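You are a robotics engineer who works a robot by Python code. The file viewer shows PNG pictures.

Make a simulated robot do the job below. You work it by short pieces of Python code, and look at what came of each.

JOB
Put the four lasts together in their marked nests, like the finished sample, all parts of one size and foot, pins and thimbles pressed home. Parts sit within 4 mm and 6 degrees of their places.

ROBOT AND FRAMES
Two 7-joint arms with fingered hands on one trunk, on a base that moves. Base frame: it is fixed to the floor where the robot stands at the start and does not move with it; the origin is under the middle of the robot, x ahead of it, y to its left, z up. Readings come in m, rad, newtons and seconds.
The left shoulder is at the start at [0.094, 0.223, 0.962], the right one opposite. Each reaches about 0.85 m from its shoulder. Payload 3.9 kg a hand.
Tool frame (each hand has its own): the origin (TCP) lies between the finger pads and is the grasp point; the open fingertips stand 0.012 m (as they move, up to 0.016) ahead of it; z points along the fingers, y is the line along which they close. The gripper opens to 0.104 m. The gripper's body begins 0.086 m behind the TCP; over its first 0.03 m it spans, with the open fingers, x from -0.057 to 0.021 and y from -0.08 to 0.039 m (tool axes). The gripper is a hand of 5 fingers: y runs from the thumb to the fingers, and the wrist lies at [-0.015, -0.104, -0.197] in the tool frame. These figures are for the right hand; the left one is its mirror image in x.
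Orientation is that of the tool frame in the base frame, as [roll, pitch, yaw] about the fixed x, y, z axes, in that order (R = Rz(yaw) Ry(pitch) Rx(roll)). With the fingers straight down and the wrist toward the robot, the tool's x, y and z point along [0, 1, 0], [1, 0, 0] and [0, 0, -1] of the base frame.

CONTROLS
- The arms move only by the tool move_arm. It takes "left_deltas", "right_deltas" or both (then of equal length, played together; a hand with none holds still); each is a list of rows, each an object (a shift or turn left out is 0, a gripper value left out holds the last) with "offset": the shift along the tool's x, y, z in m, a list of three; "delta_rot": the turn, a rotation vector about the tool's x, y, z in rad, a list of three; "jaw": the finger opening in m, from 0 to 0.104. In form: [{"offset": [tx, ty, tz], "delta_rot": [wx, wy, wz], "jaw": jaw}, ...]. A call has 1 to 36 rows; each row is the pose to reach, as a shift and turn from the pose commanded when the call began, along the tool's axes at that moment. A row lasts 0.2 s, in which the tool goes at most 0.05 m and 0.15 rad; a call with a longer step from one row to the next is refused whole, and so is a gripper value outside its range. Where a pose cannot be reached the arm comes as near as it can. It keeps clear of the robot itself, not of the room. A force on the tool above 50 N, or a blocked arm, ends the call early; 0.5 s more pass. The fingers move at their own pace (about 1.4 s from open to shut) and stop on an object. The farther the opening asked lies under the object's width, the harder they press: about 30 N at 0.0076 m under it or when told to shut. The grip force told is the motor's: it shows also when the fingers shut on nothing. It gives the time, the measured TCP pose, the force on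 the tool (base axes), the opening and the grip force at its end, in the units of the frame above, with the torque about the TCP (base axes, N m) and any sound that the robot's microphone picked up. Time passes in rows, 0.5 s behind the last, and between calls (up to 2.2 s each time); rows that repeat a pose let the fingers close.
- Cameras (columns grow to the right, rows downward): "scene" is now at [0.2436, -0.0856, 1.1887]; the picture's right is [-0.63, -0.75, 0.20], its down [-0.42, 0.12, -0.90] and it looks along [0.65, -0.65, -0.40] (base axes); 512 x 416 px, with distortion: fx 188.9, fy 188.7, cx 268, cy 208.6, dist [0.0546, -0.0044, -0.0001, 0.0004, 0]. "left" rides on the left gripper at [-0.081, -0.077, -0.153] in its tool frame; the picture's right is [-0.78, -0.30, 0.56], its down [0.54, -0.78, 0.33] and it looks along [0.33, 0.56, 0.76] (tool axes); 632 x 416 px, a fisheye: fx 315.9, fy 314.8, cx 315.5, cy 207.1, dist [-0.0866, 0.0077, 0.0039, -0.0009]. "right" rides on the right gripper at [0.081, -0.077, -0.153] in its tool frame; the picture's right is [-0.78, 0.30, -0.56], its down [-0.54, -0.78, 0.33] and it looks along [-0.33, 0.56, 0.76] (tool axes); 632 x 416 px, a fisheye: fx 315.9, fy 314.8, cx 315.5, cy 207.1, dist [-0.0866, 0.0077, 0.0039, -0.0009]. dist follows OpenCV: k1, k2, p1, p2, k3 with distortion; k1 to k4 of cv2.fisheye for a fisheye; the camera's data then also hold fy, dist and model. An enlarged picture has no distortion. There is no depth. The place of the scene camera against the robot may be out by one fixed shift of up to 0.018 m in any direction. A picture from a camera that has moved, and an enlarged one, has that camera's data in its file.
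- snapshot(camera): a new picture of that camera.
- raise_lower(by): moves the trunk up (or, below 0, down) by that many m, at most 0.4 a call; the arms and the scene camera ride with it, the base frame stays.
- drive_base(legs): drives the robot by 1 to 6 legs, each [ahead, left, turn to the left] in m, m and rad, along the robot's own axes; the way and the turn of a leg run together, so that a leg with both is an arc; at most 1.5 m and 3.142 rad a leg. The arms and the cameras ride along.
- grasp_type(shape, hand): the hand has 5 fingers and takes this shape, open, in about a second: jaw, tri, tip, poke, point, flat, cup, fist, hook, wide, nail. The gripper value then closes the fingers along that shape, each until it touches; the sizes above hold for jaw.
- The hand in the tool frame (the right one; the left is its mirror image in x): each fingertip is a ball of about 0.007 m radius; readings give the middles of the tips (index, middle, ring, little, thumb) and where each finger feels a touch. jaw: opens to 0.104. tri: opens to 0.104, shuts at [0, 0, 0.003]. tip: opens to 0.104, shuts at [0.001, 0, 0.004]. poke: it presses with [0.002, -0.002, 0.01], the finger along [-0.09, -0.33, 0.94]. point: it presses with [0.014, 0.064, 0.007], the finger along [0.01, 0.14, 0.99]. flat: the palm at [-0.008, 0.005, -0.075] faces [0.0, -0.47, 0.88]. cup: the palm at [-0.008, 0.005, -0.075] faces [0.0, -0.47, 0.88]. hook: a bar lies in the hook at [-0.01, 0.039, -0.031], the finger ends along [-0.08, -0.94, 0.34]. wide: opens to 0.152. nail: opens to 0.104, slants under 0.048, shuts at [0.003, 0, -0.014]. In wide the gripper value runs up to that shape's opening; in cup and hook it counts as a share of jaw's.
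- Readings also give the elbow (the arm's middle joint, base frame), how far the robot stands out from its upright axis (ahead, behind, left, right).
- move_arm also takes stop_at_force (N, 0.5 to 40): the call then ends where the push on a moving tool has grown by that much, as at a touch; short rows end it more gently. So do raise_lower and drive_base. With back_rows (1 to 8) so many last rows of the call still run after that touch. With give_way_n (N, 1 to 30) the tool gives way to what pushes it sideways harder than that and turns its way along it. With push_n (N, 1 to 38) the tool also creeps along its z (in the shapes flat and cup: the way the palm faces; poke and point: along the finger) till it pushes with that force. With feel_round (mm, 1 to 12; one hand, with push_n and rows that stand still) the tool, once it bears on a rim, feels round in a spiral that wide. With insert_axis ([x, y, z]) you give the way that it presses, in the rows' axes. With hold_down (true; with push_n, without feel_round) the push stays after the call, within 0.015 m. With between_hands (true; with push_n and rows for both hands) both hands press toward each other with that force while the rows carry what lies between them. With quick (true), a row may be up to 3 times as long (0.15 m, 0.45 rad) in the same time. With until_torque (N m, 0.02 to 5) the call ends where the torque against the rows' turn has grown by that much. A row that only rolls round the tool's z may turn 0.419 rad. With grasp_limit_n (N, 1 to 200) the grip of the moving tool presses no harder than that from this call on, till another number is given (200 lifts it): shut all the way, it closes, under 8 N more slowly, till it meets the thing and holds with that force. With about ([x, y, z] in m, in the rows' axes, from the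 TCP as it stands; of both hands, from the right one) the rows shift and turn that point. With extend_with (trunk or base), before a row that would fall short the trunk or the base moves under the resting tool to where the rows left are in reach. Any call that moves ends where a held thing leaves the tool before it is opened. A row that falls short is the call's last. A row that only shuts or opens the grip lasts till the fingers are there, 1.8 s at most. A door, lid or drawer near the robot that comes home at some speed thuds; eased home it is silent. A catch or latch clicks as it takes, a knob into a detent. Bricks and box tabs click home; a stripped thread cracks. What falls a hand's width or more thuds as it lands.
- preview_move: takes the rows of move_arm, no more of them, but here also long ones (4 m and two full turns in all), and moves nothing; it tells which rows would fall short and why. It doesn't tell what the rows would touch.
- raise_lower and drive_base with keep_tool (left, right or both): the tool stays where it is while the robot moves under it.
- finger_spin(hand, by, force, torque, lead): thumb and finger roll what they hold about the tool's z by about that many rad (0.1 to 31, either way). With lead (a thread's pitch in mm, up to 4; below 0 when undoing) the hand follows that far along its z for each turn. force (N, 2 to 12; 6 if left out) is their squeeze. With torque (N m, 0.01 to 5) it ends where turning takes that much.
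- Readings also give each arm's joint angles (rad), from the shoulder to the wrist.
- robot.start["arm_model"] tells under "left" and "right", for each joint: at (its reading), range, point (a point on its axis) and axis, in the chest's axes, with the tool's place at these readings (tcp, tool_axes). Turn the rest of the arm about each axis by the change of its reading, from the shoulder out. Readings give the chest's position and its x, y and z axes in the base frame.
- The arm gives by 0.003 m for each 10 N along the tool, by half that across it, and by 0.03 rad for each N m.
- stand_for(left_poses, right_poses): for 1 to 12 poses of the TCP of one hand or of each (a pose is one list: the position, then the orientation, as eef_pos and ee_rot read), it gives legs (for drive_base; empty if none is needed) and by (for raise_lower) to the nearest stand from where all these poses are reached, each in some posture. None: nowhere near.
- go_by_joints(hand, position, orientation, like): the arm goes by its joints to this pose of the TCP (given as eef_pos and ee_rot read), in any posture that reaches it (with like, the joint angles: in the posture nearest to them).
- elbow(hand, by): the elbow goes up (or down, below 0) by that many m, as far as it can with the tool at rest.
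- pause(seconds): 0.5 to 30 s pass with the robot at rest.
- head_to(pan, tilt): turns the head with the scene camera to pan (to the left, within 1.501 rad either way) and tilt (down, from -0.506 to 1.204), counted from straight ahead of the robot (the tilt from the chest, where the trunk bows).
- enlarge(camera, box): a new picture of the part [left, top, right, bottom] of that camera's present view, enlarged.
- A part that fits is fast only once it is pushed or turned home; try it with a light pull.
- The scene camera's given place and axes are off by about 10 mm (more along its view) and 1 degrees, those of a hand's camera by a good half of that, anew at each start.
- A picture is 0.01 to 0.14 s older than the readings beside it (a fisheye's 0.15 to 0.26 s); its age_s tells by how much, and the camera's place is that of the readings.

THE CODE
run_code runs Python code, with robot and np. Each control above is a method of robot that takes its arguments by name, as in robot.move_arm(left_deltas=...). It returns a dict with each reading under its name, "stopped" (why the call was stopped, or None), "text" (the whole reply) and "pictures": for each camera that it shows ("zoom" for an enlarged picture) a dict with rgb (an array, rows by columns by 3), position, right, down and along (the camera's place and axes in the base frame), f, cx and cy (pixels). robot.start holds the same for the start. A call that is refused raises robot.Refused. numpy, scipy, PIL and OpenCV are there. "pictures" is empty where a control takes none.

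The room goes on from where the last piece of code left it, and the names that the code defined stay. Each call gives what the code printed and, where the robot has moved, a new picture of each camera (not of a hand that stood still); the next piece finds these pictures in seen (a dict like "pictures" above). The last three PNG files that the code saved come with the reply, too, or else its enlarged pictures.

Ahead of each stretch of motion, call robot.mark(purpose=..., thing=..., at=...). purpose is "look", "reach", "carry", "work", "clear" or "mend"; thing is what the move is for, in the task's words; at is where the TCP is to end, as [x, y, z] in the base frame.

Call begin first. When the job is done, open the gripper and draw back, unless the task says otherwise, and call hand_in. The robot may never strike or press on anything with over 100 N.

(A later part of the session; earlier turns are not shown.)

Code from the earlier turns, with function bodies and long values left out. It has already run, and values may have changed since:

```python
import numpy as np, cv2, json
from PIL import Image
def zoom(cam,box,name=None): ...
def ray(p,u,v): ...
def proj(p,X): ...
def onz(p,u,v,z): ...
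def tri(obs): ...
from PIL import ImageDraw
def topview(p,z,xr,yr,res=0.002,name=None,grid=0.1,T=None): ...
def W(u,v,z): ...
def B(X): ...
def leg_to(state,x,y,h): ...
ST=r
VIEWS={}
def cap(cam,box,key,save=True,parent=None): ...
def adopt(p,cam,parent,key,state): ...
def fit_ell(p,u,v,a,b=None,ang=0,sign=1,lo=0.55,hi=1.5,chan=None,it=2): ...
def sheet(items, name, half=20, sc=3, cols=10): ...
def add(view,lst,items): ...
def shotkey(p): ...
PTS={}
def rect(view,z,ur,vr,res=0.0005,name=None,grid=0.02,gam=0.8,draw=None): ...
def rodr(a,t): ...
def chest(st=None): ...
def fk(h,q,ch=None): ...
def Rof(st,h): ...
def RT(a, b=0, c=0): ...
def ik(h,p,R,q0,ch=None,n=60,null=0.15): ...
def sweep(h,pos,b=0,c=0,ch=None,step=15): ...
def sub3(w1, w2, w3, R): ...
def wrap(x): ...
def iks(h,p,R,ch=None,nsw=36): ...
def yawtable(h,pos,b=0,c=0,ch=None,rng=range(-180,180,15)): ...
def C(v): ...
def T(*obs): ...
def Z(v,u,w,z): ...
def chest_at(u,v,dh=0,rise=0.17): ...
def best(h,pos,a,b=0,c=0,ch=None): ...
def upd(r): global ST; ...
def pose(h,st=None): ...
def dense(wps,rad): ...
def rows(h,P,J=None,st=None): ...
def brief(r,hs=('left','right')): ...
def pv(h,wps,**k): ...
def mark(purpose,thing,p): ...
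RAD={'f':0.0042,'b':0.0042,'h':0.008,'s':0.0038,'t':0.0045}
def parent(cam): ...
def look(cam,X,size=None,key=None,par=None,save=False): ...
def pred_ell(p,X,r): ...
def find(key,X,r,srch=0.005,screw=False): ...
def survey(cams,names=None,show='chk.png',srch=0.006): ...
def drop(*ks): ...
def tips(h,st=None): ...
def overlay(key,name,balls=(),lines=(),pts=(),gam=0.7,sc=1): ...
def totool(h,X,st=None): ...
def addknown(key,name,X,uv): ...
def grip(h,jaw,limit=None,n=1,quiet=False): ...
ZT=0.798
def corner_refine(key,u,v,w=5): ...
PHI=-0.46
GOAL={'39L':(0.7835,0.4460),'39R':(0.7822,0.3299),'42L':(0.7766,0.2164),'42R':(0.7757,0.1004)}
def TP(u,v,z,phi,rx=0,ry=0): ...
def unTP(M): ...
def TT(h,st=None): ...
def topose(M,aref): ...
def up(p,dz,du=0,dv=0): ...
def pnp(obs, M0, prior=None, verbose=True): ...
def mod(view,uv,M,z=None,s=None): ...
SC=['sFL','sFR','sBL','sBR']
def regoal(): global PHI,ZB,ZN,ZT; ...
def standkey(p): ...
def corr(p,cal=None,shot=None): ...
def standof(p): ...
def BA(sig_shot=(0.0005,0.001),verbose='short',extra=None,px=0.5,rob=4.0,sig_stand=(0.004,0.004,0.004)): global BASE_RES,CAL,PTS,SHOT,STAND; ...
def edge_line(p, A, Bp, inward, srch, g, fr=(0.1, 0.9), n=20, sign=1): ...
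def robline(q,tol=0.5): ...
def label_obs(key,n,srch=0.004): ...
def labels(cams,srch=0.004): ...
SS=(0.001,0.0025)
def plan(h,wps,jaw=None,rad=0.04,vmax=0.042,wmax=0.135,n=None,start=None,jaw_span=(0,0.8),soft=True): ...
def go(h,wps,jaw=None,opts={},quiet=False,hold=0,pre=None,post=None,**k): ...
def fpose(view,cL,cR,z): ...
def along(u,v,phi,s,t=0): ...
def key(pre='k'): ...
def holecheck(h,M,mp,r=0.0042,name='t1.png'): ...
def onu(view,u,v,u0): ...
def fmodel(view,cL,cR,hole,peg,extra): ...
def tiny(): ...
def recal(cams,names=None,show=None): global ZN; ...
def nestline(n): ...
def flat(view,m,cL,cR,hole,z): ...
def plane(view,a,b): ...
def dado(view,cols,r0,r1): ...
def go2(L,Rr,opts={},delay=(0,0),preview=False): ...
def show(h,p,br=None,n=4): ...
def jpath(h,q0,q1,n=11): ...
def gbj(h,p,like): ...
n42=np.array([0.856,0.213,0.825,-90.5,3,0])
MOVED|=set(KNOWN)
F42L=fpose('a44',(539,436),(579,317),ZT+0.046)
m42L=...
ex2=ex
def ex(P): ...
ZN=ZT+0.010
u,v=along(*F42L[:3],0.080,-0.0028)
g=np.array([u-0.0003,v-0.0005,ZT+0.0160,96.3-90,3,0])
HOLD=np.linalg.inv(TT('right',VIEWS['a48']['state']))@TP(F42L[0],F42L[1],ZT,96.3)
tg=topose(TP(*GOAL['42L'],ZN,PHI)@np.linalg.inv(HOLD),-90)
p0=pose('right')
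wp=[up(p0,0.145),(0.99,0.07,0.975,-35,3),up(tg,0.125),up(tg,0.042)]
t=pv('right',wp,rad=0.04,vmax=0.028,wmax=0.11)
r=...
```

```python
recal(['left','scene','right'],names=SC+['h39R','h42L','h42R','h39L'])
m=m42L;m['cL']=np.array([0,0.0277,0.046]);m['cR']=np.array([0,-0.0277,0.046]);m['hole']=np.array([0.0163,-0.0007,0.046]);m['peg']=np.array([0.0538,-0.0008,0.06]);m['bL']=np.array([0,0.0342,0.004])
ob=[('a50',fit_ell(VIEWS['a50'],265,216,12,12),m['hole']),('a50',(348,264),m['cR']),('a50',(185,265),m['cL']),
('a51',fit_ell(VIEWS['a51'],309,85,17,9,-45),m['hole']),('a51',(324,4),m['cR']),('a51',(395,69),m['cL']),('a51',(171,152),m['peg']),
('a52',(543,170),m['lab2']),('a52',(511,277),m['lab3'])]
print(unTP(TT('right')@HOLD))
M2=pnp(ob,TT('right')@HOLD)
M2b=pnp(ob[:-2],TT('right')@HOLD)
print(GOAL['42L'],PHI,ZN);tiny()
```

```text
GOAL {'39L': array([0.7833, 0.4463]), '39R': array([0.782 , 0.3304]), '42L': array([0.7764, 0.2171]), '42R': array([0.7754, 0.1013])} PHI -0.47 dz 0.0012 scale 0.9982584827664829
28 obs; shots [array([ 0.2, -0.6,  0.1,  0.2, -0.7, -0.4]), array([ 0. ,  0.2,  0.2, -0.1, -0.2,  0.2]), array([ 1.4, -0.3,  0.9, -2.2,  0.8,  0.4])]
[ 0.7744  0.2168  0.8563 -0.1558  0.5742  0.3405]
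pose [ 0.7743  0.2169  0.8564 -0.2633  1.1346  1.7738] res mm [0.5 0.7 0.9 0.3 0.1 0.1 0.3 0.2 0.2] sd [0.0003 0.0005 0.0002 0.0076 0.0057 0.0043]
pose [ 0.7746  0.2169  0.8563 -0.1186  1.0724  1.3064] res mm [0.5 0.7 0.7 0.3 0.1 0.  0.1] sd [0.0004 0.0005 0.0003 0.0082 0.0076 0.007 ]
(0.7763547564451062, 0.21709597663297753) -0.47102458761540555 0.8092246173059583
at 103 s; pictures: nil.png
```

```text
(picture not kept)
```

```python
HOLD=np.linalg.inv(TT('right'))@M2
tg=topose(TP(*GOAL['42L'],ZN,PHI)@np.linalg.inv(HOLD),-90);print(tg)
r=go('right',[up(tg,0.016)],vmax=0.012,wmax=0.03)
print(unTP(TT('right')@HOLD))
X=(TT('right')@HOLD@[0.02,0,0.04,1])[:3]
look('scene',X,size=80,key='a53');look('left',X,size=70,key='a54')
X=(TT('right')@HOLD@np.r_[m['hole'],1])[:3];print(T(*[(k,*find(k,X,0.0042)[:2]) for k in('a53','a54')]),B(X))
rect('a53',B(X)[2],(0.74,0.87),(0.14,0.28),res=0.0002,name='t1.png',grid=0.01)
```

```text
[  0.8562   0.2147   0.8247 -90.6177   4.4705  -0.5811]
t 104.4 stopped: None
  right [  0.856    0.2156   0.8392 -90.4409   4.4691  -0.7788] F [-0.3 -0.4 -6.1] T [ 0.02  0.11 -0.01] w 0.079 gf 29.8 q [1.73, 0.002, -2.061, 1.602, -1.553, 1.737, 0.014] el [0.8  0.05 1.18]
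  > right_touch: [[0.0057, 0.0418, 0.0044], [-0.0101, 0.0411, 0.0042], [-0.0277, 0.0385, 0.0011], [-0.0433, 0.0317, -0.0274], [0.0001, -0.0441, 0.0024]]
  > right joints allow a turn about the tool's z of: [3.142, -2.793]
  err [-0.0002  0.0009 -0.0015  0.1768 -0.0014 -0.1977] 7 rows
[ 0.7761  0.2178  0.8237 -0.3097 -0.1971  0.0019]
(array([0.7931, 0.2165, 0.8693]), array([0.2, 0.2])) [0.7924 0.2171 0.8697]
at 104 s; pictures: scene, right, t1.png
```

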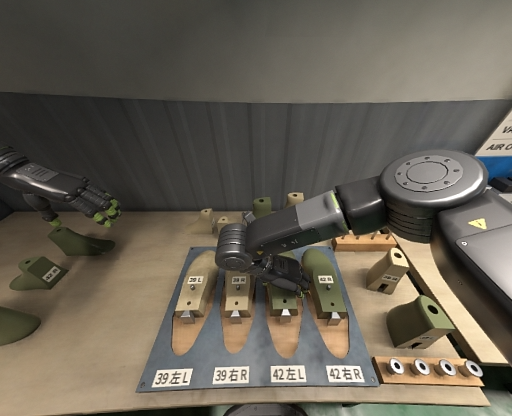

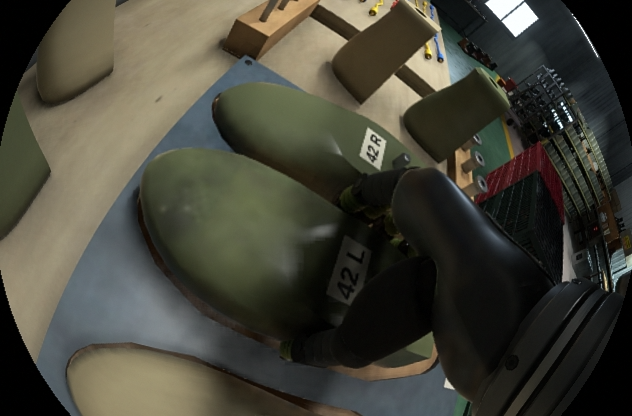

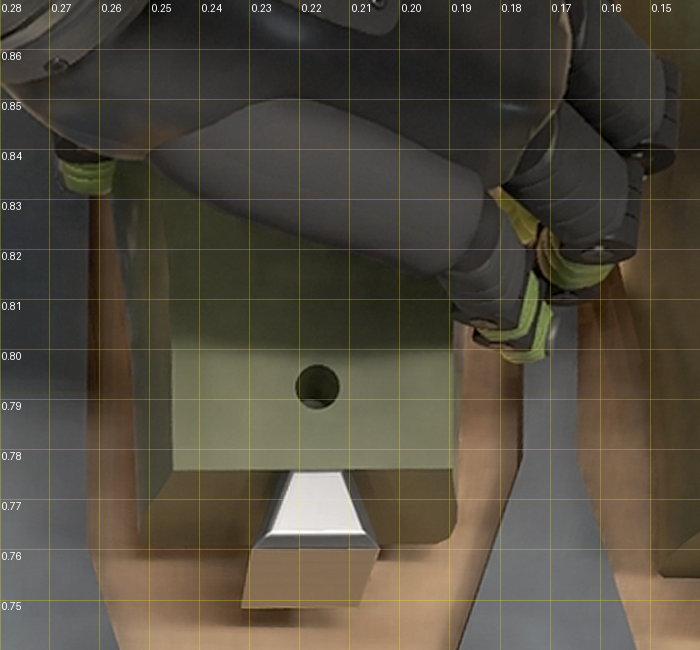

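```python
p0=pose('right');q=up(p0,-0.003,0.0002,-0.0007);q[3]-=0.45
r=go('right',[q,up(q,-0.014)],vmax=0.004,rad=0.001,soft=False,opts={'stop_at_force':5})
print(unTP(TT('right')@HOLD))
r=upd(robot.move_arm(right_deltas=[{'jaw':0.0}]*3,grasp_limit_n=2));brief(r,('right',))
X=(TT('right')@HOLD@[0.02,0,0.04,1])[:3]
look('scene',X,size=80,key='a55');look('left',X,size=70,key='a56',save=True)
X=(TT('right')@HOLD@np.r_[m['hole'],1])[:3];hp=T(*[(k,*find(k,X,0.0042,0.008)[:2]) for k in('a55','a56')]);print(hp,B(X))
rect('a55',hp[0][2],(0.74,0.87),(0.14,0.28),res=0.0002,name='t1.png',grid=0.01)
```

```text
t 106.2 stopped: stopped in row 6 (right hand): the force on the tool changed by as much as was asked; the commanded pose now lies on the row's line, as far along as the tool got
  right [  0.8581   0.2131   0.8277 -90.8993   4.8701  -0.7215] F [-0.6 -0.4 -5.9] T [0.05 0.04 0.  ] w 0.079 gf 29.9 q [1.709, -0.002, -2.075, 1.593, -1.569, 1.723, 0.026] el [0.8  0.05 1.17]
  > right_touch: [[0.005, 0.0418, 0.0049], [-0.0102, 0.0409, 0.0039], [-0.0266, 0.0387, 0.0013], [-0.0431, 0.032, -0.0276], [-0.0003, -0.0444, 0.0036]]
  > right joints allow a turn about the tool's z of: [3.142, -2.793]
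  > stopped in row 6 (right hand): the force on the tool changed by as much as was asked; the commanded pose now lies on the row's line, as far along as the tool got
  err [ 0.0019 -0.0018  0.0055 -0.0084  0.4011  0.0573] 7 rows
[ 0.7783  0.2159  0.8117 -0.7636 -0.1409 -0.3993]
t 107.2 stopped: None
  right [  0.8581   0.2131   0.8281 -90.842    4.8701  -0.8934] F [ 0.5  0.9 -3.8] T [-0.03 -0.   -0.02] w 0.0802 gf 2.7 q [1.709, -0.003, -2.077, 1.592, -1.569, 1.724, 0.028] el [0.8  0.05 1.17]
  > left_mean force: [-0.12, -0.07, -0.23]
  > right_mean force: [0.1, -0.01, -5.38]
  > right_touch: [[0.0062, 0.0413, 0.0054], [-0.0112, 0.0415, 0.0051], [-0.0269, 0.0392, 0.0015], -, [-0.001, -0.0436, 0.0031]]
  > right joints allow a turn about the tool's z of: [3.142, -2.793]
(array([0.7934, 0.2143, 0.8572]), array([0.3, 0.3])) [0.7943 0.2152 0.8582]
at 107 s; pictures: scene, right, a56.png, t1.png
```

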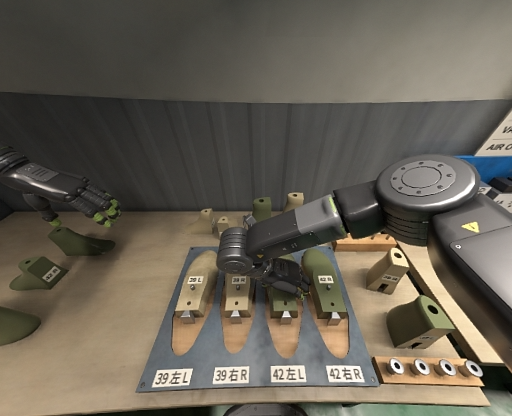

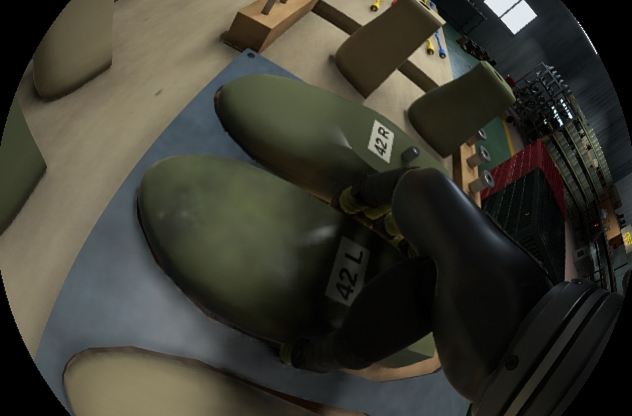

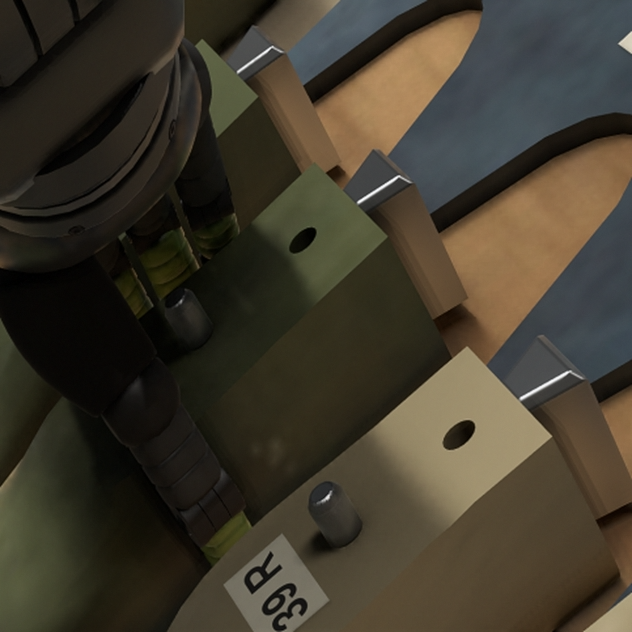

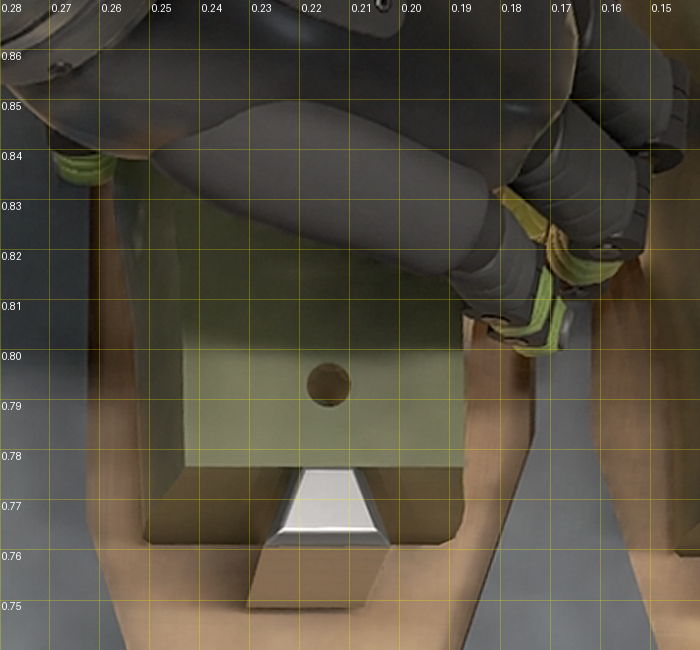

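```python
p0=pose('right')
r=go('right',[up(p0,-0.001,-0.0003,0.0013)],soft=False,hold=1,quiet=True)
print(unTP(TT('right')@HOLD))
mark('clear','forepart 42L',up(pose('right'),0.08))
r=grip('right',0.089)
X=W(0.793,0.216,0.855)
look('scene',X,size=80,key='a57');look('left',X,size=70,key='a58')
hp=T(*[(k,*find(k,X,0.0042,0.008)[:2]) for k in('a57','a58')]);print(hp)
rect('a57',hp[0][2],(0.74,0.87),(0.14,0.28),res=0.0002,name='t1.png',grid=0.01)
```

```text
[ 0.7764  0.2182  0.8132 -0.7197 -0.3124 -0.5135]
t 110.3 stopped: None
  right [  0.856    0.2147   0.8303 -90.842    4.8701  -0.7788] F [0.9 2.9 0.6] T [-0.05  0.01 -0.07] w 0.087 gf 0.1 q [1.709, -0.007, -2.073, 1.59, -1.567, 1.726, 0.03] el [0.8  0.06 1.17]
  > left_mean force: [0.05, 0.13, -0.23]
  > right_mean force: [0.53, 0.55, -0.01]
  > right_touch: [-, [-0.0142, 0.0497, 0.012], -, -, -]
  > right joints allow a turn about the tool's z of: [3.316, -2.793]
  tips [[0.0056, 0.0525, 0.0035], [-0.0107, 0.0491, 0.0037], [-0.0273, 0.0516, 0.0011], [-0.0421, 0.049, -0.0139], [-0.0007, -0.0547, 0.002]]
(array([0.7929, 0.2156, 0.8553]), array([0.1, 0.1]))
at 110 s; pictures: scene, right, t1.png
```

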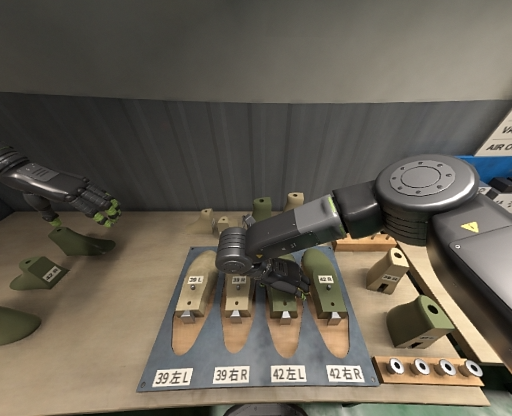

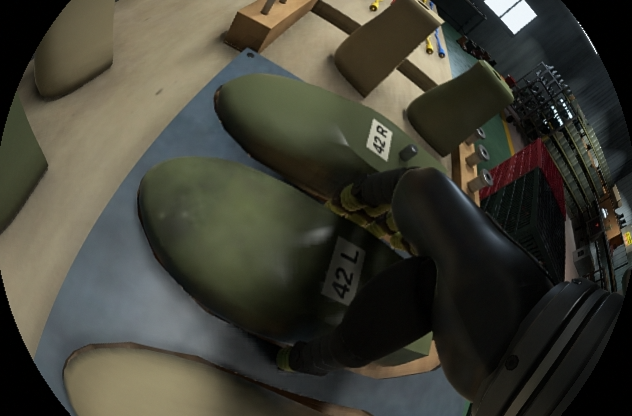

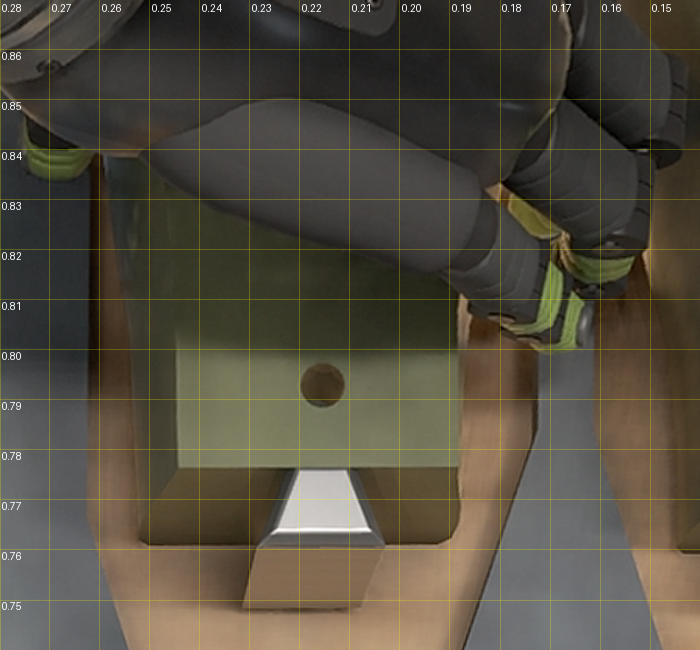

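```python
def facerect(view,M,sr=0.0,tr=(-0.045,0.045),zr=(-0.005,0.14),res=0.0002,gam=0.7,flip=False):
    p=C(view);zs=np.arange(zr[1],zr[0],-res);ts=np.arange(tr[0],tr[1],res);ZZ,TT_=np.meshgrid(zs,ts,indexing='ij')
    P=np.stack([sr+0*ZZ.ravel(),TT_.ravel(),ZZ.ravel()],1)@M[:3,:3].T+M[:3,3];uv=proj(p,P).astype(np.float32)
    im=cv2.remap(p['rgb'],uv[:,0].reshape(ZZ.shape),uv[:,1].reshape(ZZ.shape),cv2.INTER_CUBIC);I=Image.fromarray((255*(im/255.)**gam).astype(np.uint8));D=ImageDraw.Draw(I,'RGBA')
    for z in np.arange(0,zr[1],0.01):D.line([(0,(zr[1]-z)/res),(I.width,(zr[1]-z)/res)],fill=(255,255,0,50));D.text((1,(zr[1]-z)/res),'%d'%round(z*1000))
    for t in np.arange(-0.04,0.041,0.01):D.line([((t-tr[0])/res,0),((t-tr[0])/res,I.height)],fill=(255,255,0,50));D.text(((t-tr[0])/res,1),'%d'%round(t*1000))
    return np.array(I)
rect('l1a',ZT+0.134,(1.05,1.16),(0.11,0.32),res=0.00025,name='t1.png',grid=0.01)
rect('r1a',ZT+0.134,(0.69,0.91),(-0.11,-0.02),res=0.00025,name='t2.png',grid=0.01)
print({n:B(PTS[n]) for n in PTS if n[0]=='h'},ZT)
Image.fromarray(VIEWS['a39']['rgb']).save('t3.png')
```

```text
{'h39L': array([1.1203, 0.156 , 0.9339]), 'h39R': array([ 0.8735, -0.0639,  0.9339]), 'h42L': array([ 0.7509, -0.0621,  0.9339]), 'h42R': array([1.0912, 0.2723, 0.9339])} 0.7992246173059583
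at 110 s; pictures: t1.png, t2.png, t3.png
```

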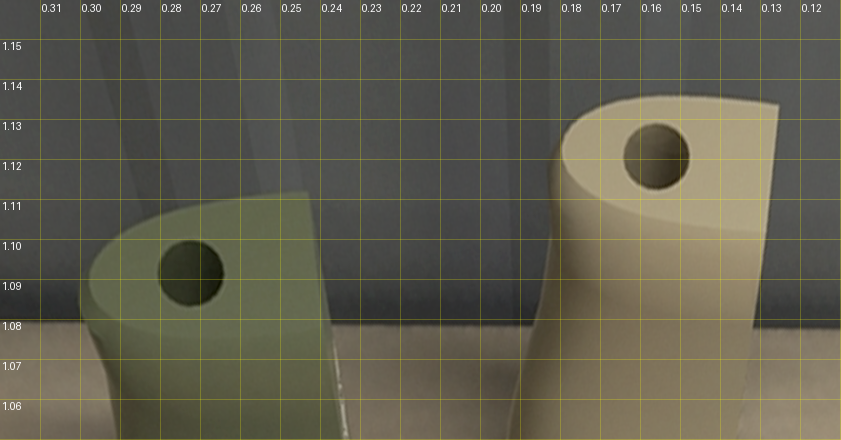

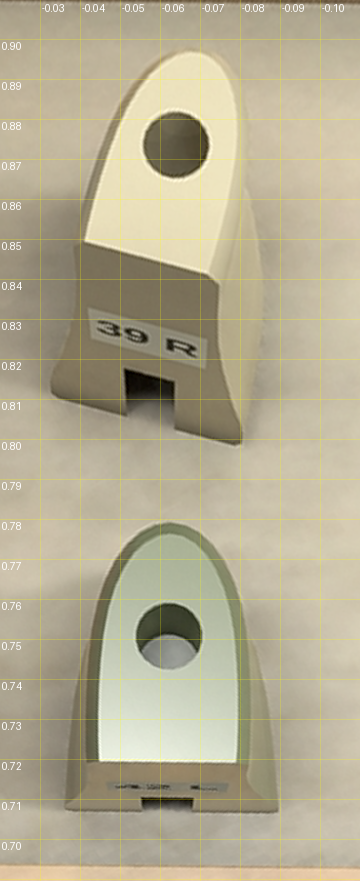

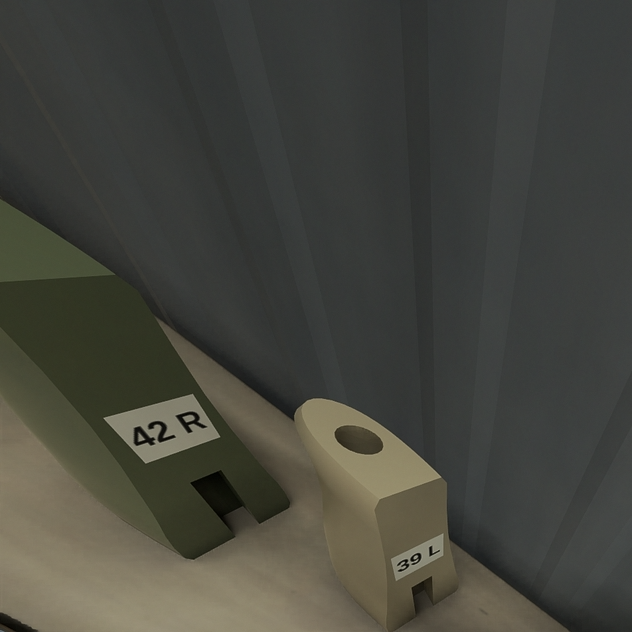

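```python
HP={'42R':TP(1.0941,0.2413,ZT,-83.8),'39L':TP(1.1178,0.127,ZT,-96.1),'39R':TP(0.8454,-0.0565,ZT,165.4),'42L':TP(0.7193,-0.0621,ZT,180)}
k1=look('scene',W(0.8454,-0.0565,0.86),size=70);k2=look('scene',W(0.7193,-0.0621,0.86),size=90)
Image.fromarray(np.hstack([facerect('a39',HP['42R'],res=0.00025),facerect('a39',HP['39L'],res=0.00025),facerect(k1,HP['39R'],res=0.00025),facerect(k2,HP['42L'],res=0.00025)])).save('t1.png')
Pa=up(pose('right'),0.16)
for x in iks('right',W(*Pa[:3]),RT(*Pa[3:]),None,36):
    if x[0][5]>0 and x[0][1]<1.57:print(x[0].round(2),x[2].round(2))
Pb=np.array([1.03,0.25,1.03,6,0,0]);o=show('right',Pb,-1,4)
```

```text
[ 2.06  0.06 -1.95  1.67 -1.29  1.86 -0.09] [0.77 0.04 1.28]
[ 1.94  0.09 -1.81  1.67 -1.39  1.99 -0.05] [0.78 0.03 1.25]
[ 2.55 -0.32 -2.51  1.67 -0.71  1.29 -0.44] [0.67 0.16 1.39]
[ 2.47 -0.23 -2.41  1.67 -0.85  1.39 -0.34] [0.69 0.13 1.38]
[ 2.38 -0.14 -2.3   1.67 -0.97  1.49 -0.26] [0.71 0.1  1.36]
[ 2.28 -0.06 -2.19  1.67 -1.08  1.61 -0.19] [0.74 0.08 1.34]
[ 2.17  0.   -2.07  1.67 -1.19  1.73 -0.13] [0.75 0.06 1.31]
    [ 1.83  0.31 -1.63  1.45  1.2  -1.27  1.1 ] 0.71 [ 0.78 -0.04  1.22]
    [ 2.    0.28 -1.88  1.45  1.37 -1.1   1.15] 0.68 [ 0.77 -0.03  1.26]
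    [ 1.66  0.3  -1.37  1.45  1.03 -1.43  1.02] 0.57 [ 0.79 -0.04  1.17]
    [ 1.57  0.28 -1.25  1.45  0.94 -1.51  0.97] 0.5 [ 0.79 -0.03  1.14]
at 110 s; pictures: t1.png
```

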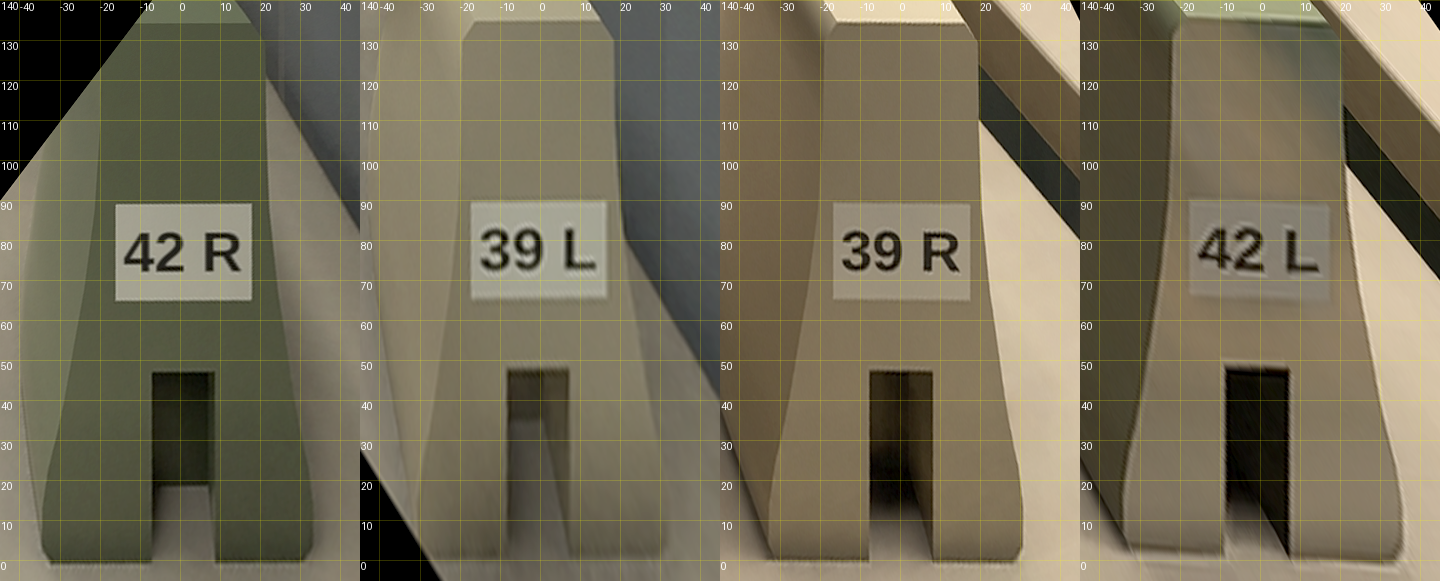

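```python
Pa=up(pose('right'),0.17);Pa[4]=0;Pa[5]=0;Pa[3]=-70
p0=pose('right')
r=go('right',[up(p0,0.06),Pa],rad=0.03,soft=False)
mark('reach','heel 42R',(1.092,0.265,0.915))
r=upd(robot.grasp_type(shape='tri',hand='right'));print(r['right_fingertips'],r['right_grip_width'])
Pb=np.array([0.92,0.22,1.08,6,0,0]);o=show('right',Pb,-1,4)
print(jpath('right',r['right_joint angles'],o[0][0]))
```

```text
t 112.7 stopped: None
  right [  0.8563   0.2153   0.9986 -70.2155  -0.3438   0.034 ] F [ 1.8 -0.3 -0.6] T [ 0.01 -0.01 -0.02] w 0.0869 gf 0.0 q [2.096, 0.099, -1.922, 1.765, -1.4, 1.808, -0.415] el [0.76 0.02 1.29]
  > right joints allow a turn about the tool's z of: [3.84, -2.269]
  err [ 0.0003  0.0006 -0.0017 -0.2155 -0.3438  0.034 ] 6 rows
[[0.0078, 0.0592, 0.0032], [-0.0088, 0.0596, 0.0042], [-0.0248, -0.0071, -0.0504], [-0.0367, -0.0088, -0.0571], [-0.0008, -0.0595, 0.0019]] 0.0964
    [ 2.16  0.49 -1.78  1.9   1.4  -1.28  1.35] 0.73 [ 0.73 -0.09  1.3 ]
    [ 2.04  0.5  -1.65  1.9   1.33 -1.39  1.33] 0.62 [ 0.74 -0.1   1.27]
    [ 1.93  0.5  -1.51  1.9   1.26 -1.49  1.3 ] 0.51 [ 0.75 -0.1   1.24]
    [ 2.47  0.36 -2.16  1.9   1.6  -0.95  1.38] 0.41 [ 0.68 -0.06  1.38]
[[ 0.86  0.22  1.    0.77  0.03  1.29  0.81  0.31  1.2   0.45]
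 [ 0.81  0.28  0.98  0.76  0.01  1.3   0.81  0.3   1.2  23.1 ]
 [ 0.78  0.35  1.    0.76  0.    1.3   0.81  0.29  1.21 43.84]
 [ 0.77  0.41  1.05  0.76 -0.01  1.3   0.82  0.28  1.22 60.16]
 [ 0.79  0.45  1.1   0.76 -0.02  1.3   0.82  0.27  1.23 69.83]
 [ 0.83  0.46  1.15  0.75 -0.04  1.3   0.82  0.25  1.24 71.27]
 [ 0.89  0.44  1.17  0.75 -0.05  1.3   0.82  0.24  1.25 64.73]
 [ 0.94  0.4   1.17  0.74 -0.06  1.3   0.82  0.23  1.25 52.16]
 [ 0.97  0.34  1.15  0.74 -0.07  1.3   0.82  0.22  1.26 36.  ]
 [ 0.96  0.28  1.11  0.73 -0.08  1.3   0.82  0.21  1.27 18.19]
 [ 0.92  0.22  1.08  0.73 -0.09  1.3   0.82  0.19  1.28  0.41]]
at 114 s; pictures: scene, right
```

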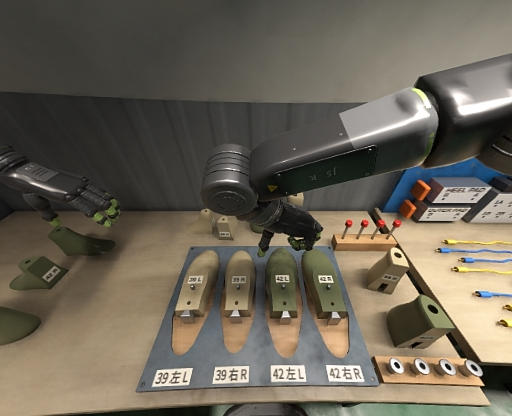

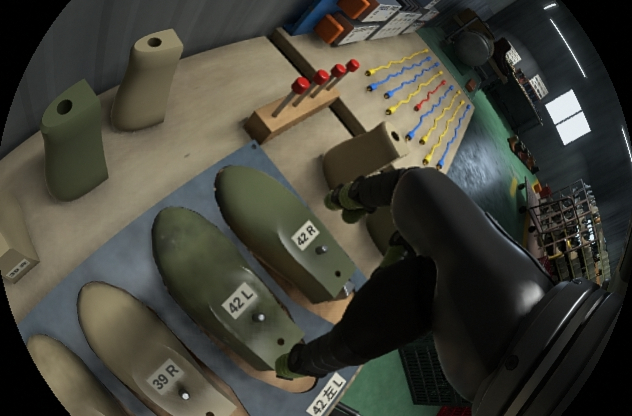

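```python
def heelgrasp(n,side,s0=-0.022,zg=0.1155):
    M=HP[n];F=unTP(M);u,v=along(F[0],F[1],F[3],s0,0);return np.array([u,v,ZT+zg,F[3]+side,0,0])
def heelplace(n,a,s0=-0.022,zg=0.1155):
    u,v=along(*GOAL[n],PHI,s0,0);return np.array([u,v,ZN+zg,a+PHI,0,0])
for n in('42R','39L'):
    g=heelgrasp(n,90);t=heelplace(n,90);print(n,g,t)
    pv('right',[up(g,0.08,-0.02),g,up(g,0.09),up(t,0.08),t],rad=0.02)
g=heelgrasp('42L',-270);t=heelplace('42L',-270);print(g,t)
pv('right',[up(g,0.08),g,up(g,0.09),up(t,0.08),t],rad=0.02);
g=heelgrasp('42L',-450);t=heelplace('42L',-90);print(g,t)
pv('right',[up(g,0.08),g,up(g,0.09),up(t,0.08),t],rad=0.02);
g=heelgrasp('39R',-450);t=heelplace('39R',-90);print(g,t)
pv('right',[up(g,0.08),g,up(g,0.09),up(t,0.08),t],rad=0.02);
```

```text
42R [1.0917 0.2632 0.9147 6.2    0.     0.    ] [ 0.7534  0.1015  0.9247 89.529   0.      0.    ]
30 rows: right hand would fall short: row 22, 23, 24, 25, 26, 27, 28, 29, 30 (row 22: joint 7 at its end (1 is at the shoulder); short by 0.022 m and 0.105 rad; another posture of the arm reaches the last pose; with extend_with the robot looks for a place from which the rows are in reach)
right fingertips at the last pose, as now bent (base frame): [[0.626, -0.437, 0.92], [0.638, -0.45, 0.919], [0.6, -0.506, 0.978], [0.606, -0.516, 0.985], [0.545, -0.523, 0.922]]
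39L [ 1.1201  0.1489  0.9147 -6.1     0.      0.    ] [ 0.7613  0.4465  0.9247 89.529   0.      0.    ]
30 rows: every row is in reach
right fingertips at the last pose, as now bent (base frame): [[0.884, -0.208, 0.921], [0.896, -0.221, 0.92], [0.858, -0.277, 0.979], [0.864, -0.286, 0.986], [0.803, -0.294, 0.922]]
[  0.7413  -0.0621   0.9147 -90.       0.       0.    ] [   0.7544    0.2173    0.9247 -270.471     0.        0.    ]
36 rows: right hand would fall short: row 30, 31, 32, 33, 34, 35, 36 (row 30: joint 4 at its end (1 is at the shoulder); short by 0.003 m and 2.042 rad; another posture of the arm reaches the last pose; with extend_with the robot looks for a place from which the rows are in reach)
right fingertips at the last pose, as now bent (base frame): [[0.712, -0.359, 0.92], [0.723, -0.372, 0.919], [0.685, -0.428, 0.978], [0.691, -0.437, 0.985], [0.63, -0.445, 0.922]]
[   0.7413   -0.0621    0.9147 -270.        0.        0.    ] [  0.7544   0.2173   0.9247 -90.471    0.       0.    ]
36 rows: right hand would fall short: row 16, 17, 18, 19, 20, 21, 22, 23, 24, 25, 26, 27, 28, 29, 30, 31, 32, 33, 34, 35, 36 (row 16: joint 4 at its end (1 is at the shoulder); short by 0.007 m and 3.002 rad; another posture of the arm reaches the last pose; with extend_with the robot looks for a place from which the rows are in reach)
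right fingertips at the last pose, as now bent (base frame): [[0.635, -0.451, 0.92], [0.624, -0.438, 0.919], [0.662, -0.382, 0.978], [0.656, -0.372, 0.985], [0.717, -0.365, 0.922]]
[   0.8667   -0.062     0.9147 -284.6       0.        0.    ] [  0.76     0.3306   0.9247 -90.471    0.       0.    ]
36 rows: right hand would fall short: row 15, 16, 17, 18, 19, 20, 21, 22 (row 15: joint 7 at its end (1 is at the shoulder); short by 0.003 m and 1.222 rad; another posture of the arm reaches the last pose; with extend_with the robot looks for a place from which the rows are in reach)
right fingertips at the last pose, as now bent (base frame): [[0.722, -0.377, 0.92], [0.711, -0.365, 0.919], [0.748, -0.308, 0.978], [0.742, -0.299, 0.985], [0.804, -0.292, 0.922]]
at 116 s; pictures: scene
```

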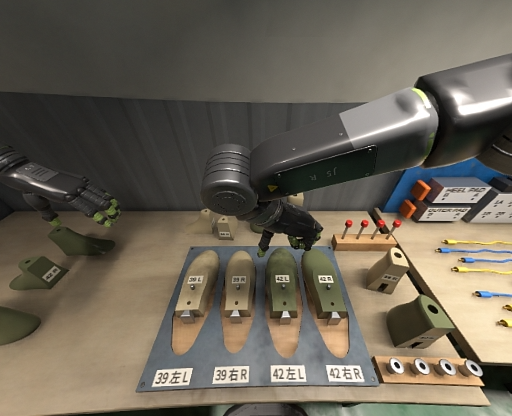

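```python
def pvw(h,wps):
    P=np.array([list(w)+[0]*(6-len(w)) for w in wps],float);r=robot.preview_move(**{h+'_deltas':rows(h,P)});print(r['text'].split('\n')[0][:500]);return 'every row' in r['text']
def seq(g,t,n=4):
    a,b=up(g,0.09),up(t,0.08);return [up(g,0.07),g,a]+[a+(b-a)*k/n for k in range(1,n+1)]+[t,up(t,0.08)]
s39=seq(heelgrasp('39L',90),heelplace('39L',90));s42=seq(heelgrasp('42R',90),heelplace('42R',90))
pvw('right',s39);pvw('right',s39+s42)
pvw('right',s39+[heelplace('42L',90),heelplace('42R',90)])
```

```text
every row is in reach
right hand would fall short: row 15, 16, 17, 18 (row 15: joint 7 at its end (1 is at the shoulder); short by 0.046 m and 0.192 rad; another posture of the arm reaches the last pose; with extend_with the robot looks for a place from which the rows are in reach)
right hand would fall short: row 10, 11 (row 10: joint 7 at its end (1 is at the shoulder); short by 0.13 m and 0.0 rad; another posture of the arm reaches the last pose; with extend_with the robot looks for a place from which the rows are in reach)
at 118 s; pictures: scene
```

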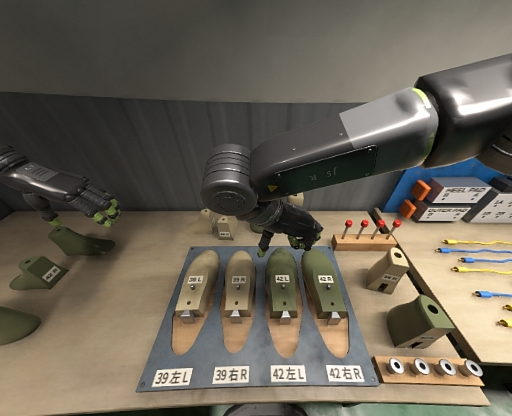

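```python
t=heelplace('39L',90)
for da,db,dc in((8,0,0),(15,0,0),(4,5,0),(4,-5,0),(4,0,4),(4,0,-4)):
    print(da,db,dc,end=' ');pvw('right',s39[:-1]+[t+[0,0,0,da,db,dc]])
for x in iks('right',W(*t[:3]),RT(*t[3:]),None,72):
    if x[0][5]>0 and x[0][1]<1.57:print(x[0].round(2),x[2].round(2))
```

```text
8 0 0 right hand would fall short: row 9 (row 9: joint 7 at its end (1 is at the shoulder); short by 0.001 m and 0.105 rad; another posture of the arm reaches the last pose; with extend_with the robot looks for a place from which the rows are in reach)
15 0 0 right hand would fall short: row 9 (row 9: joint 7 at its end (1 is at the shoulder); short by 0.001 m and 0.227 rad; another posture of the arm reaches the last pose; with extend_with the robot looks for a place from which the rows are in reach)
4 5 0 right hand would fall short: row 9 (row 9: joint 7 at its end (1 is at the shoulder); short by 0.001 m and 0.07 rad; another posture of the arm reaches the last pose; with extend_with the robot looks for a place from which the rows are in reach)
4 -5 0 every row is in reach
4 0 4 every row is in reach
4 0 -4 every row is in reach
[ 2.01 -0.05 -2.02  1.78 -1.37  0.41 -2.96] [0.78 0.08 1.27]
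[ 1.95 -0.02 -1.97  1.78 -1.45  0.48 -2.93] [0.78 0.07 1.25]
[ 1.89 -0.   -1.91  1.78 -1.51  0.55 -2.92] [0.79 0.06 1.23]
[ 1.83  0.02 -1.85  1.78 -1.57  0.62 -2.92] [0.79 0.05 1.21]
[ 1.76  0.03 -1.79  1.78 -1.62  0.69 -2.92] [0.8  0.05 1.19]
[ 1.7   0.05 -1.73  1.78 -1.66  0.76 -2.93] [0.8  0.04 1.17]
[ 1.64  0.06 -1.67  1.78 -1.71  0.83 -2.94] [0.8  0.04 1.15]
[ 1.57  0.06 -1.61  1.78 -1.75  0.9  -2.95] [0.8  0.04 1.13]
[ 1.5   0.06 -1.55  1.78 -1.79  0.97 -2.97] [0.8  0.04 1.11]
[ 1.44  0.06 -1.48  1.78 -1.83  1.04 -2.99] [0.79 0.04 1.09]
[ 0.84 -0.18 -0.92  1.78 -2.29  1.66  2.96] [0.7  0.12 0.93]
[ 0.79 -0.22 -0.88  1.78 -2.35  1.71  2.91] [0.69 0.13 0.92]
[ 0.74 -0.27 -0.83  1.78 -2.41  1.76  2.86] [0.68 0.14 0.92]
[ 0.69 -0.31 -0.79  1.78 -2.47  1.81  2.81] [0.66 0.15 0.91]
[ 0.64 -0.36 -0.74  1.78 -2.54  1.85  2.75] [0.65 0.17 0.91]
[ 2.43 -0.37 -2.4   1.78  1.04  0.24  1.29] [0.69 0.17 1.36]
[ 2.39 -0.32 -2.36  1.78  0.78  0.18  1.5 ] [0.7  0.16 1.35]
[ 2.34 -0.27 -2.32  1.78  0.37  0.14  1.86] [0.72 0.14 1.34]
[ 2.29 -0.23 -2.27  1.78 -0.19  0.14  2.38] [0.73 0.13 1.33]
[ 2.23 -0.19 -2.23  1.78 -0.66  0.17  2.8 ] [0.74 0.12 1.32]
at 120 s; pictures: scene
```

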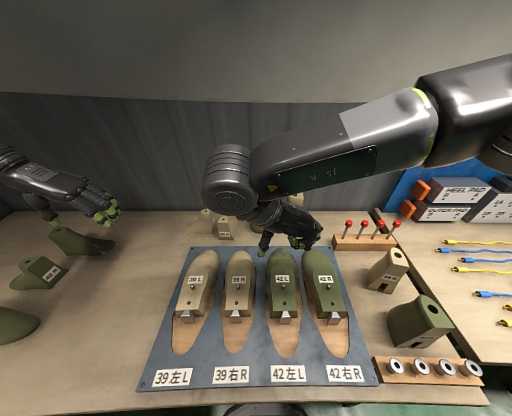

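```python
def dev(h,q0,q1):
    Q=np.linspace(q0,q1,21);P=np.array([B(fk(h,q)[0]) for q in Q]);a,b=P[0],P[-1];t=np.clip((P-a)@(b-a)/((b-a)@(b-a)),0,1)
    return np.linalg.norm(P-a-t[:,None]*(b-a),axis=1).max(),min(a[2],b[2])-P[:,2].min(),np.linalg.norm(np.diff(P,axis=0),axis=1).sum(),P[:,0].max()
q0=np.array(ST['right_joint angles']);res=[];g=heelgrasp('42R',90);pre=up(g,0.085,-0.02)
for u in(0.9,0.97,1.04):
  for v in(0.26,0.32,0.38):
    for z in(1.0,1.06):
      for a in(6,30,55):
        for x in iks('right',W(u,v,z),RT(a),None,18):
            if x[0][5]<0 and x[0][1]<1.57 and x[1]>0.25:
                d=dev('right',q0,x[0]);res.append((d[2]+np.linalg.norm(np.array([u,v,z])-pre[:3])+abs(a-6)*0.002,(u,v,z,a),d,x[0]))
res.sort(key=lambda x:x[0])
for x in [x for x in res if x[2][0]<0.19 and x[2][1]<0.045][:6]:print(round(x[0],2),x[1],np.round(x[2],3),x[3].round(2))
```

```text
0.76 (0.9, 0.32, 1.0, 30) [0.183 0.025 0.532 0.904] [ 2.34  0.13 -2.21  1.86  1.45 -0.62  1.31]
0.8 (0.9, 0.38, 1.0, 30) [0.171 0.025 0.546 0.903] [ 2.34 -0.05 -2.2   1.72  1.56 -0.62  1.31]
0.81 (0.9, 0.32, 1.06, 30) [0.185 0.017 0.574 0.914] [ 2.48  0.14 -2.21  1.82  1.75 -0.62  1.08]
0.83 (0.9, 0.38, 1.0, 6) [0.186 0.025 0.625 0.915] [ 2.17 -0.06 -1.97  1.67  1.4  -1.12  1.69]
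0.85 (0.9, 0.38, 1.06, 30) [0.171 0.017 0.584 0.912] [ 2.47 -0.04 -2.19  1.67  1.85 -0.62  1.08]
0.86 (0.9, 0.38, 1.06, 6) [0.177 0.018 0.645 0.924] [ 2.31 -0.04 -1.95  1.62  1.58 -1.11  1.57]
at 120 s; pictures: none, as the robot has not moved
```

```python
b=[x for x in res if x[2][0]<0.19 and x[2][1]<0.045][0]
r=gbj('right',np.r_[b[1],0,0],b[3])
pvw('right',s42);pvw('right',s42+s39)
s42L=seq(heelgrasp('42L',-270),heelplace('42L',90),6);s39R=seq(heelgrasp('39R',-270),heelplace('39R',90),6)
pvw('right',s42+[(0.78,0.0,1.02,0)]+s42L);pvw('right',s42+[(0.8,0.0,1.02,0)]+s39R)
```

```text
t 126.6 stopped: None
  right [ 0.9006  0.3193  0.9993 29.9948 -0.0573  0.3204] F [-0.1  1.1  0.7] T [-0.    0.06  0.  ] w 0.0964 gf 0.1 q [2.239, 0.195, -2.096, 1.859, 1.4, -0.754, 1.271] el [ 0.74 -0.01  1.33]
every row is in reach
every row is in reach
right hand would fall short: row 10, 11, 12, 13, 14, 15, 16, 17, 18 (row 10: joint 4 at its end (1 is at the shoulder); short by 0.028 m and 0.419 rad; another posture of the arm reaches the last pose; with extend_with the robot looks for a place from which the rows are in reach)
every row is in reach
at 127 s; pictures: scene, right
```

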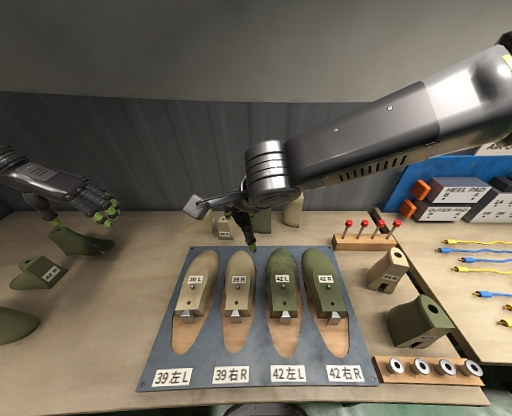

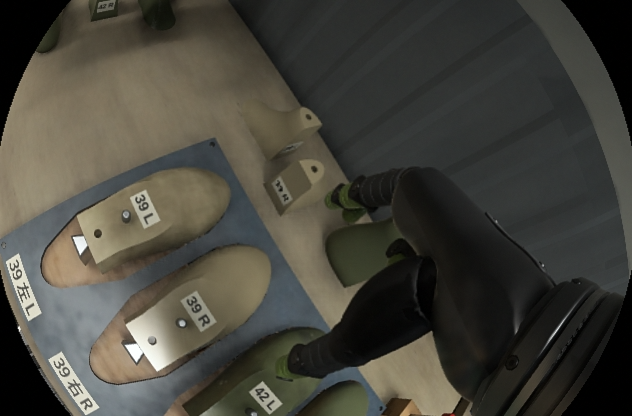

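```python
RAD['n']=0.0043
for n,p in(('39L',(0.8003,0.4440)),('39R',(0.797,0.3310)),('42L',(0.7929,0.2156)),('42R',(0.7915,0.1005))):PTS['n'+n]=W(*p,0.8555)
recal(['right','left','scene'],show='chk.png')
print({n:B(PTS[n]) for n in PTS if n[0] in'nh'})
cap('right',[220,80,350,230],'a59',save=False)
g=heelgrasp('42R',90);print(g)
r=go('right',[up(g,0.075,-0.01),g],jaw=0.072,jaw_span=(0,0.3),rad=0.05,vmax=0.03)
cap('right',[200,120,440,416],'a60');look('scene',W(1.09,0.265,0.9),size=60,key='a61',save=True)
```

```text
GOAL {'39L': array([0.783 , 0.4466]), '39R': array([0.7817, 0.3307]), '42L': array([0.7761, 0.2173]), '42R': array([0.7751, 0.1015])} PHI -0.48 dz 0.0013 scale 0.9986914154608296
45 obs; shots [array([-1.3, -1.1, -1. ,  0.1,  0.9,  1.9]), array([ 0.3, -0.3,  0. ,  0.2, -0.5, -0.2]), array([ 0. ,  0.1,  0.2,  0.1, -0.2,  0.1])]
{'h39L': array([1.1201, 0.1562, 0.9341]), 'h39R': array([ 0.8732, -0.0638,  0.934 ]), 'h42L': array([ 0.7506, -0.062 ,  0.934 ]), 'h42R': array([1.091 , 0.2725, 0.9341]), 'n39L': array([0.8003, 0.4448, 0.855 ]), 'n39R': array([0.7967, 0.332 , 0.8551]), 'n42L': array([0.793 , 0.216 , 0.8549]), 'n42R': array([0.791 , 0.1015, 0.855 ])}
[1.0917 0.2632 0.9148 6.2    0.     0.    ]
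t 150.9 stopped: None
  right [ 1.0926  0.2639  0.9158  6.1598  0.     -0.2058] F [0.4 0.4 0. ] T [-0.02 -0.04  0.  ] w 0.0706 gf 0.1 q [1.826, 0.101, -2.063, 1.131, 1.36, -0.852, 1.108] el [0.79 0.02 1.21]
  > right joints allow a turn about the tool's z of: [1.047, -1.222]
  err [ 0.0008  0.0007  0.001  -0.0402  0.     -0.2058] 13 rows
at 151 s; pictures: scene, right, chk.png, a60.png, a61.png
```

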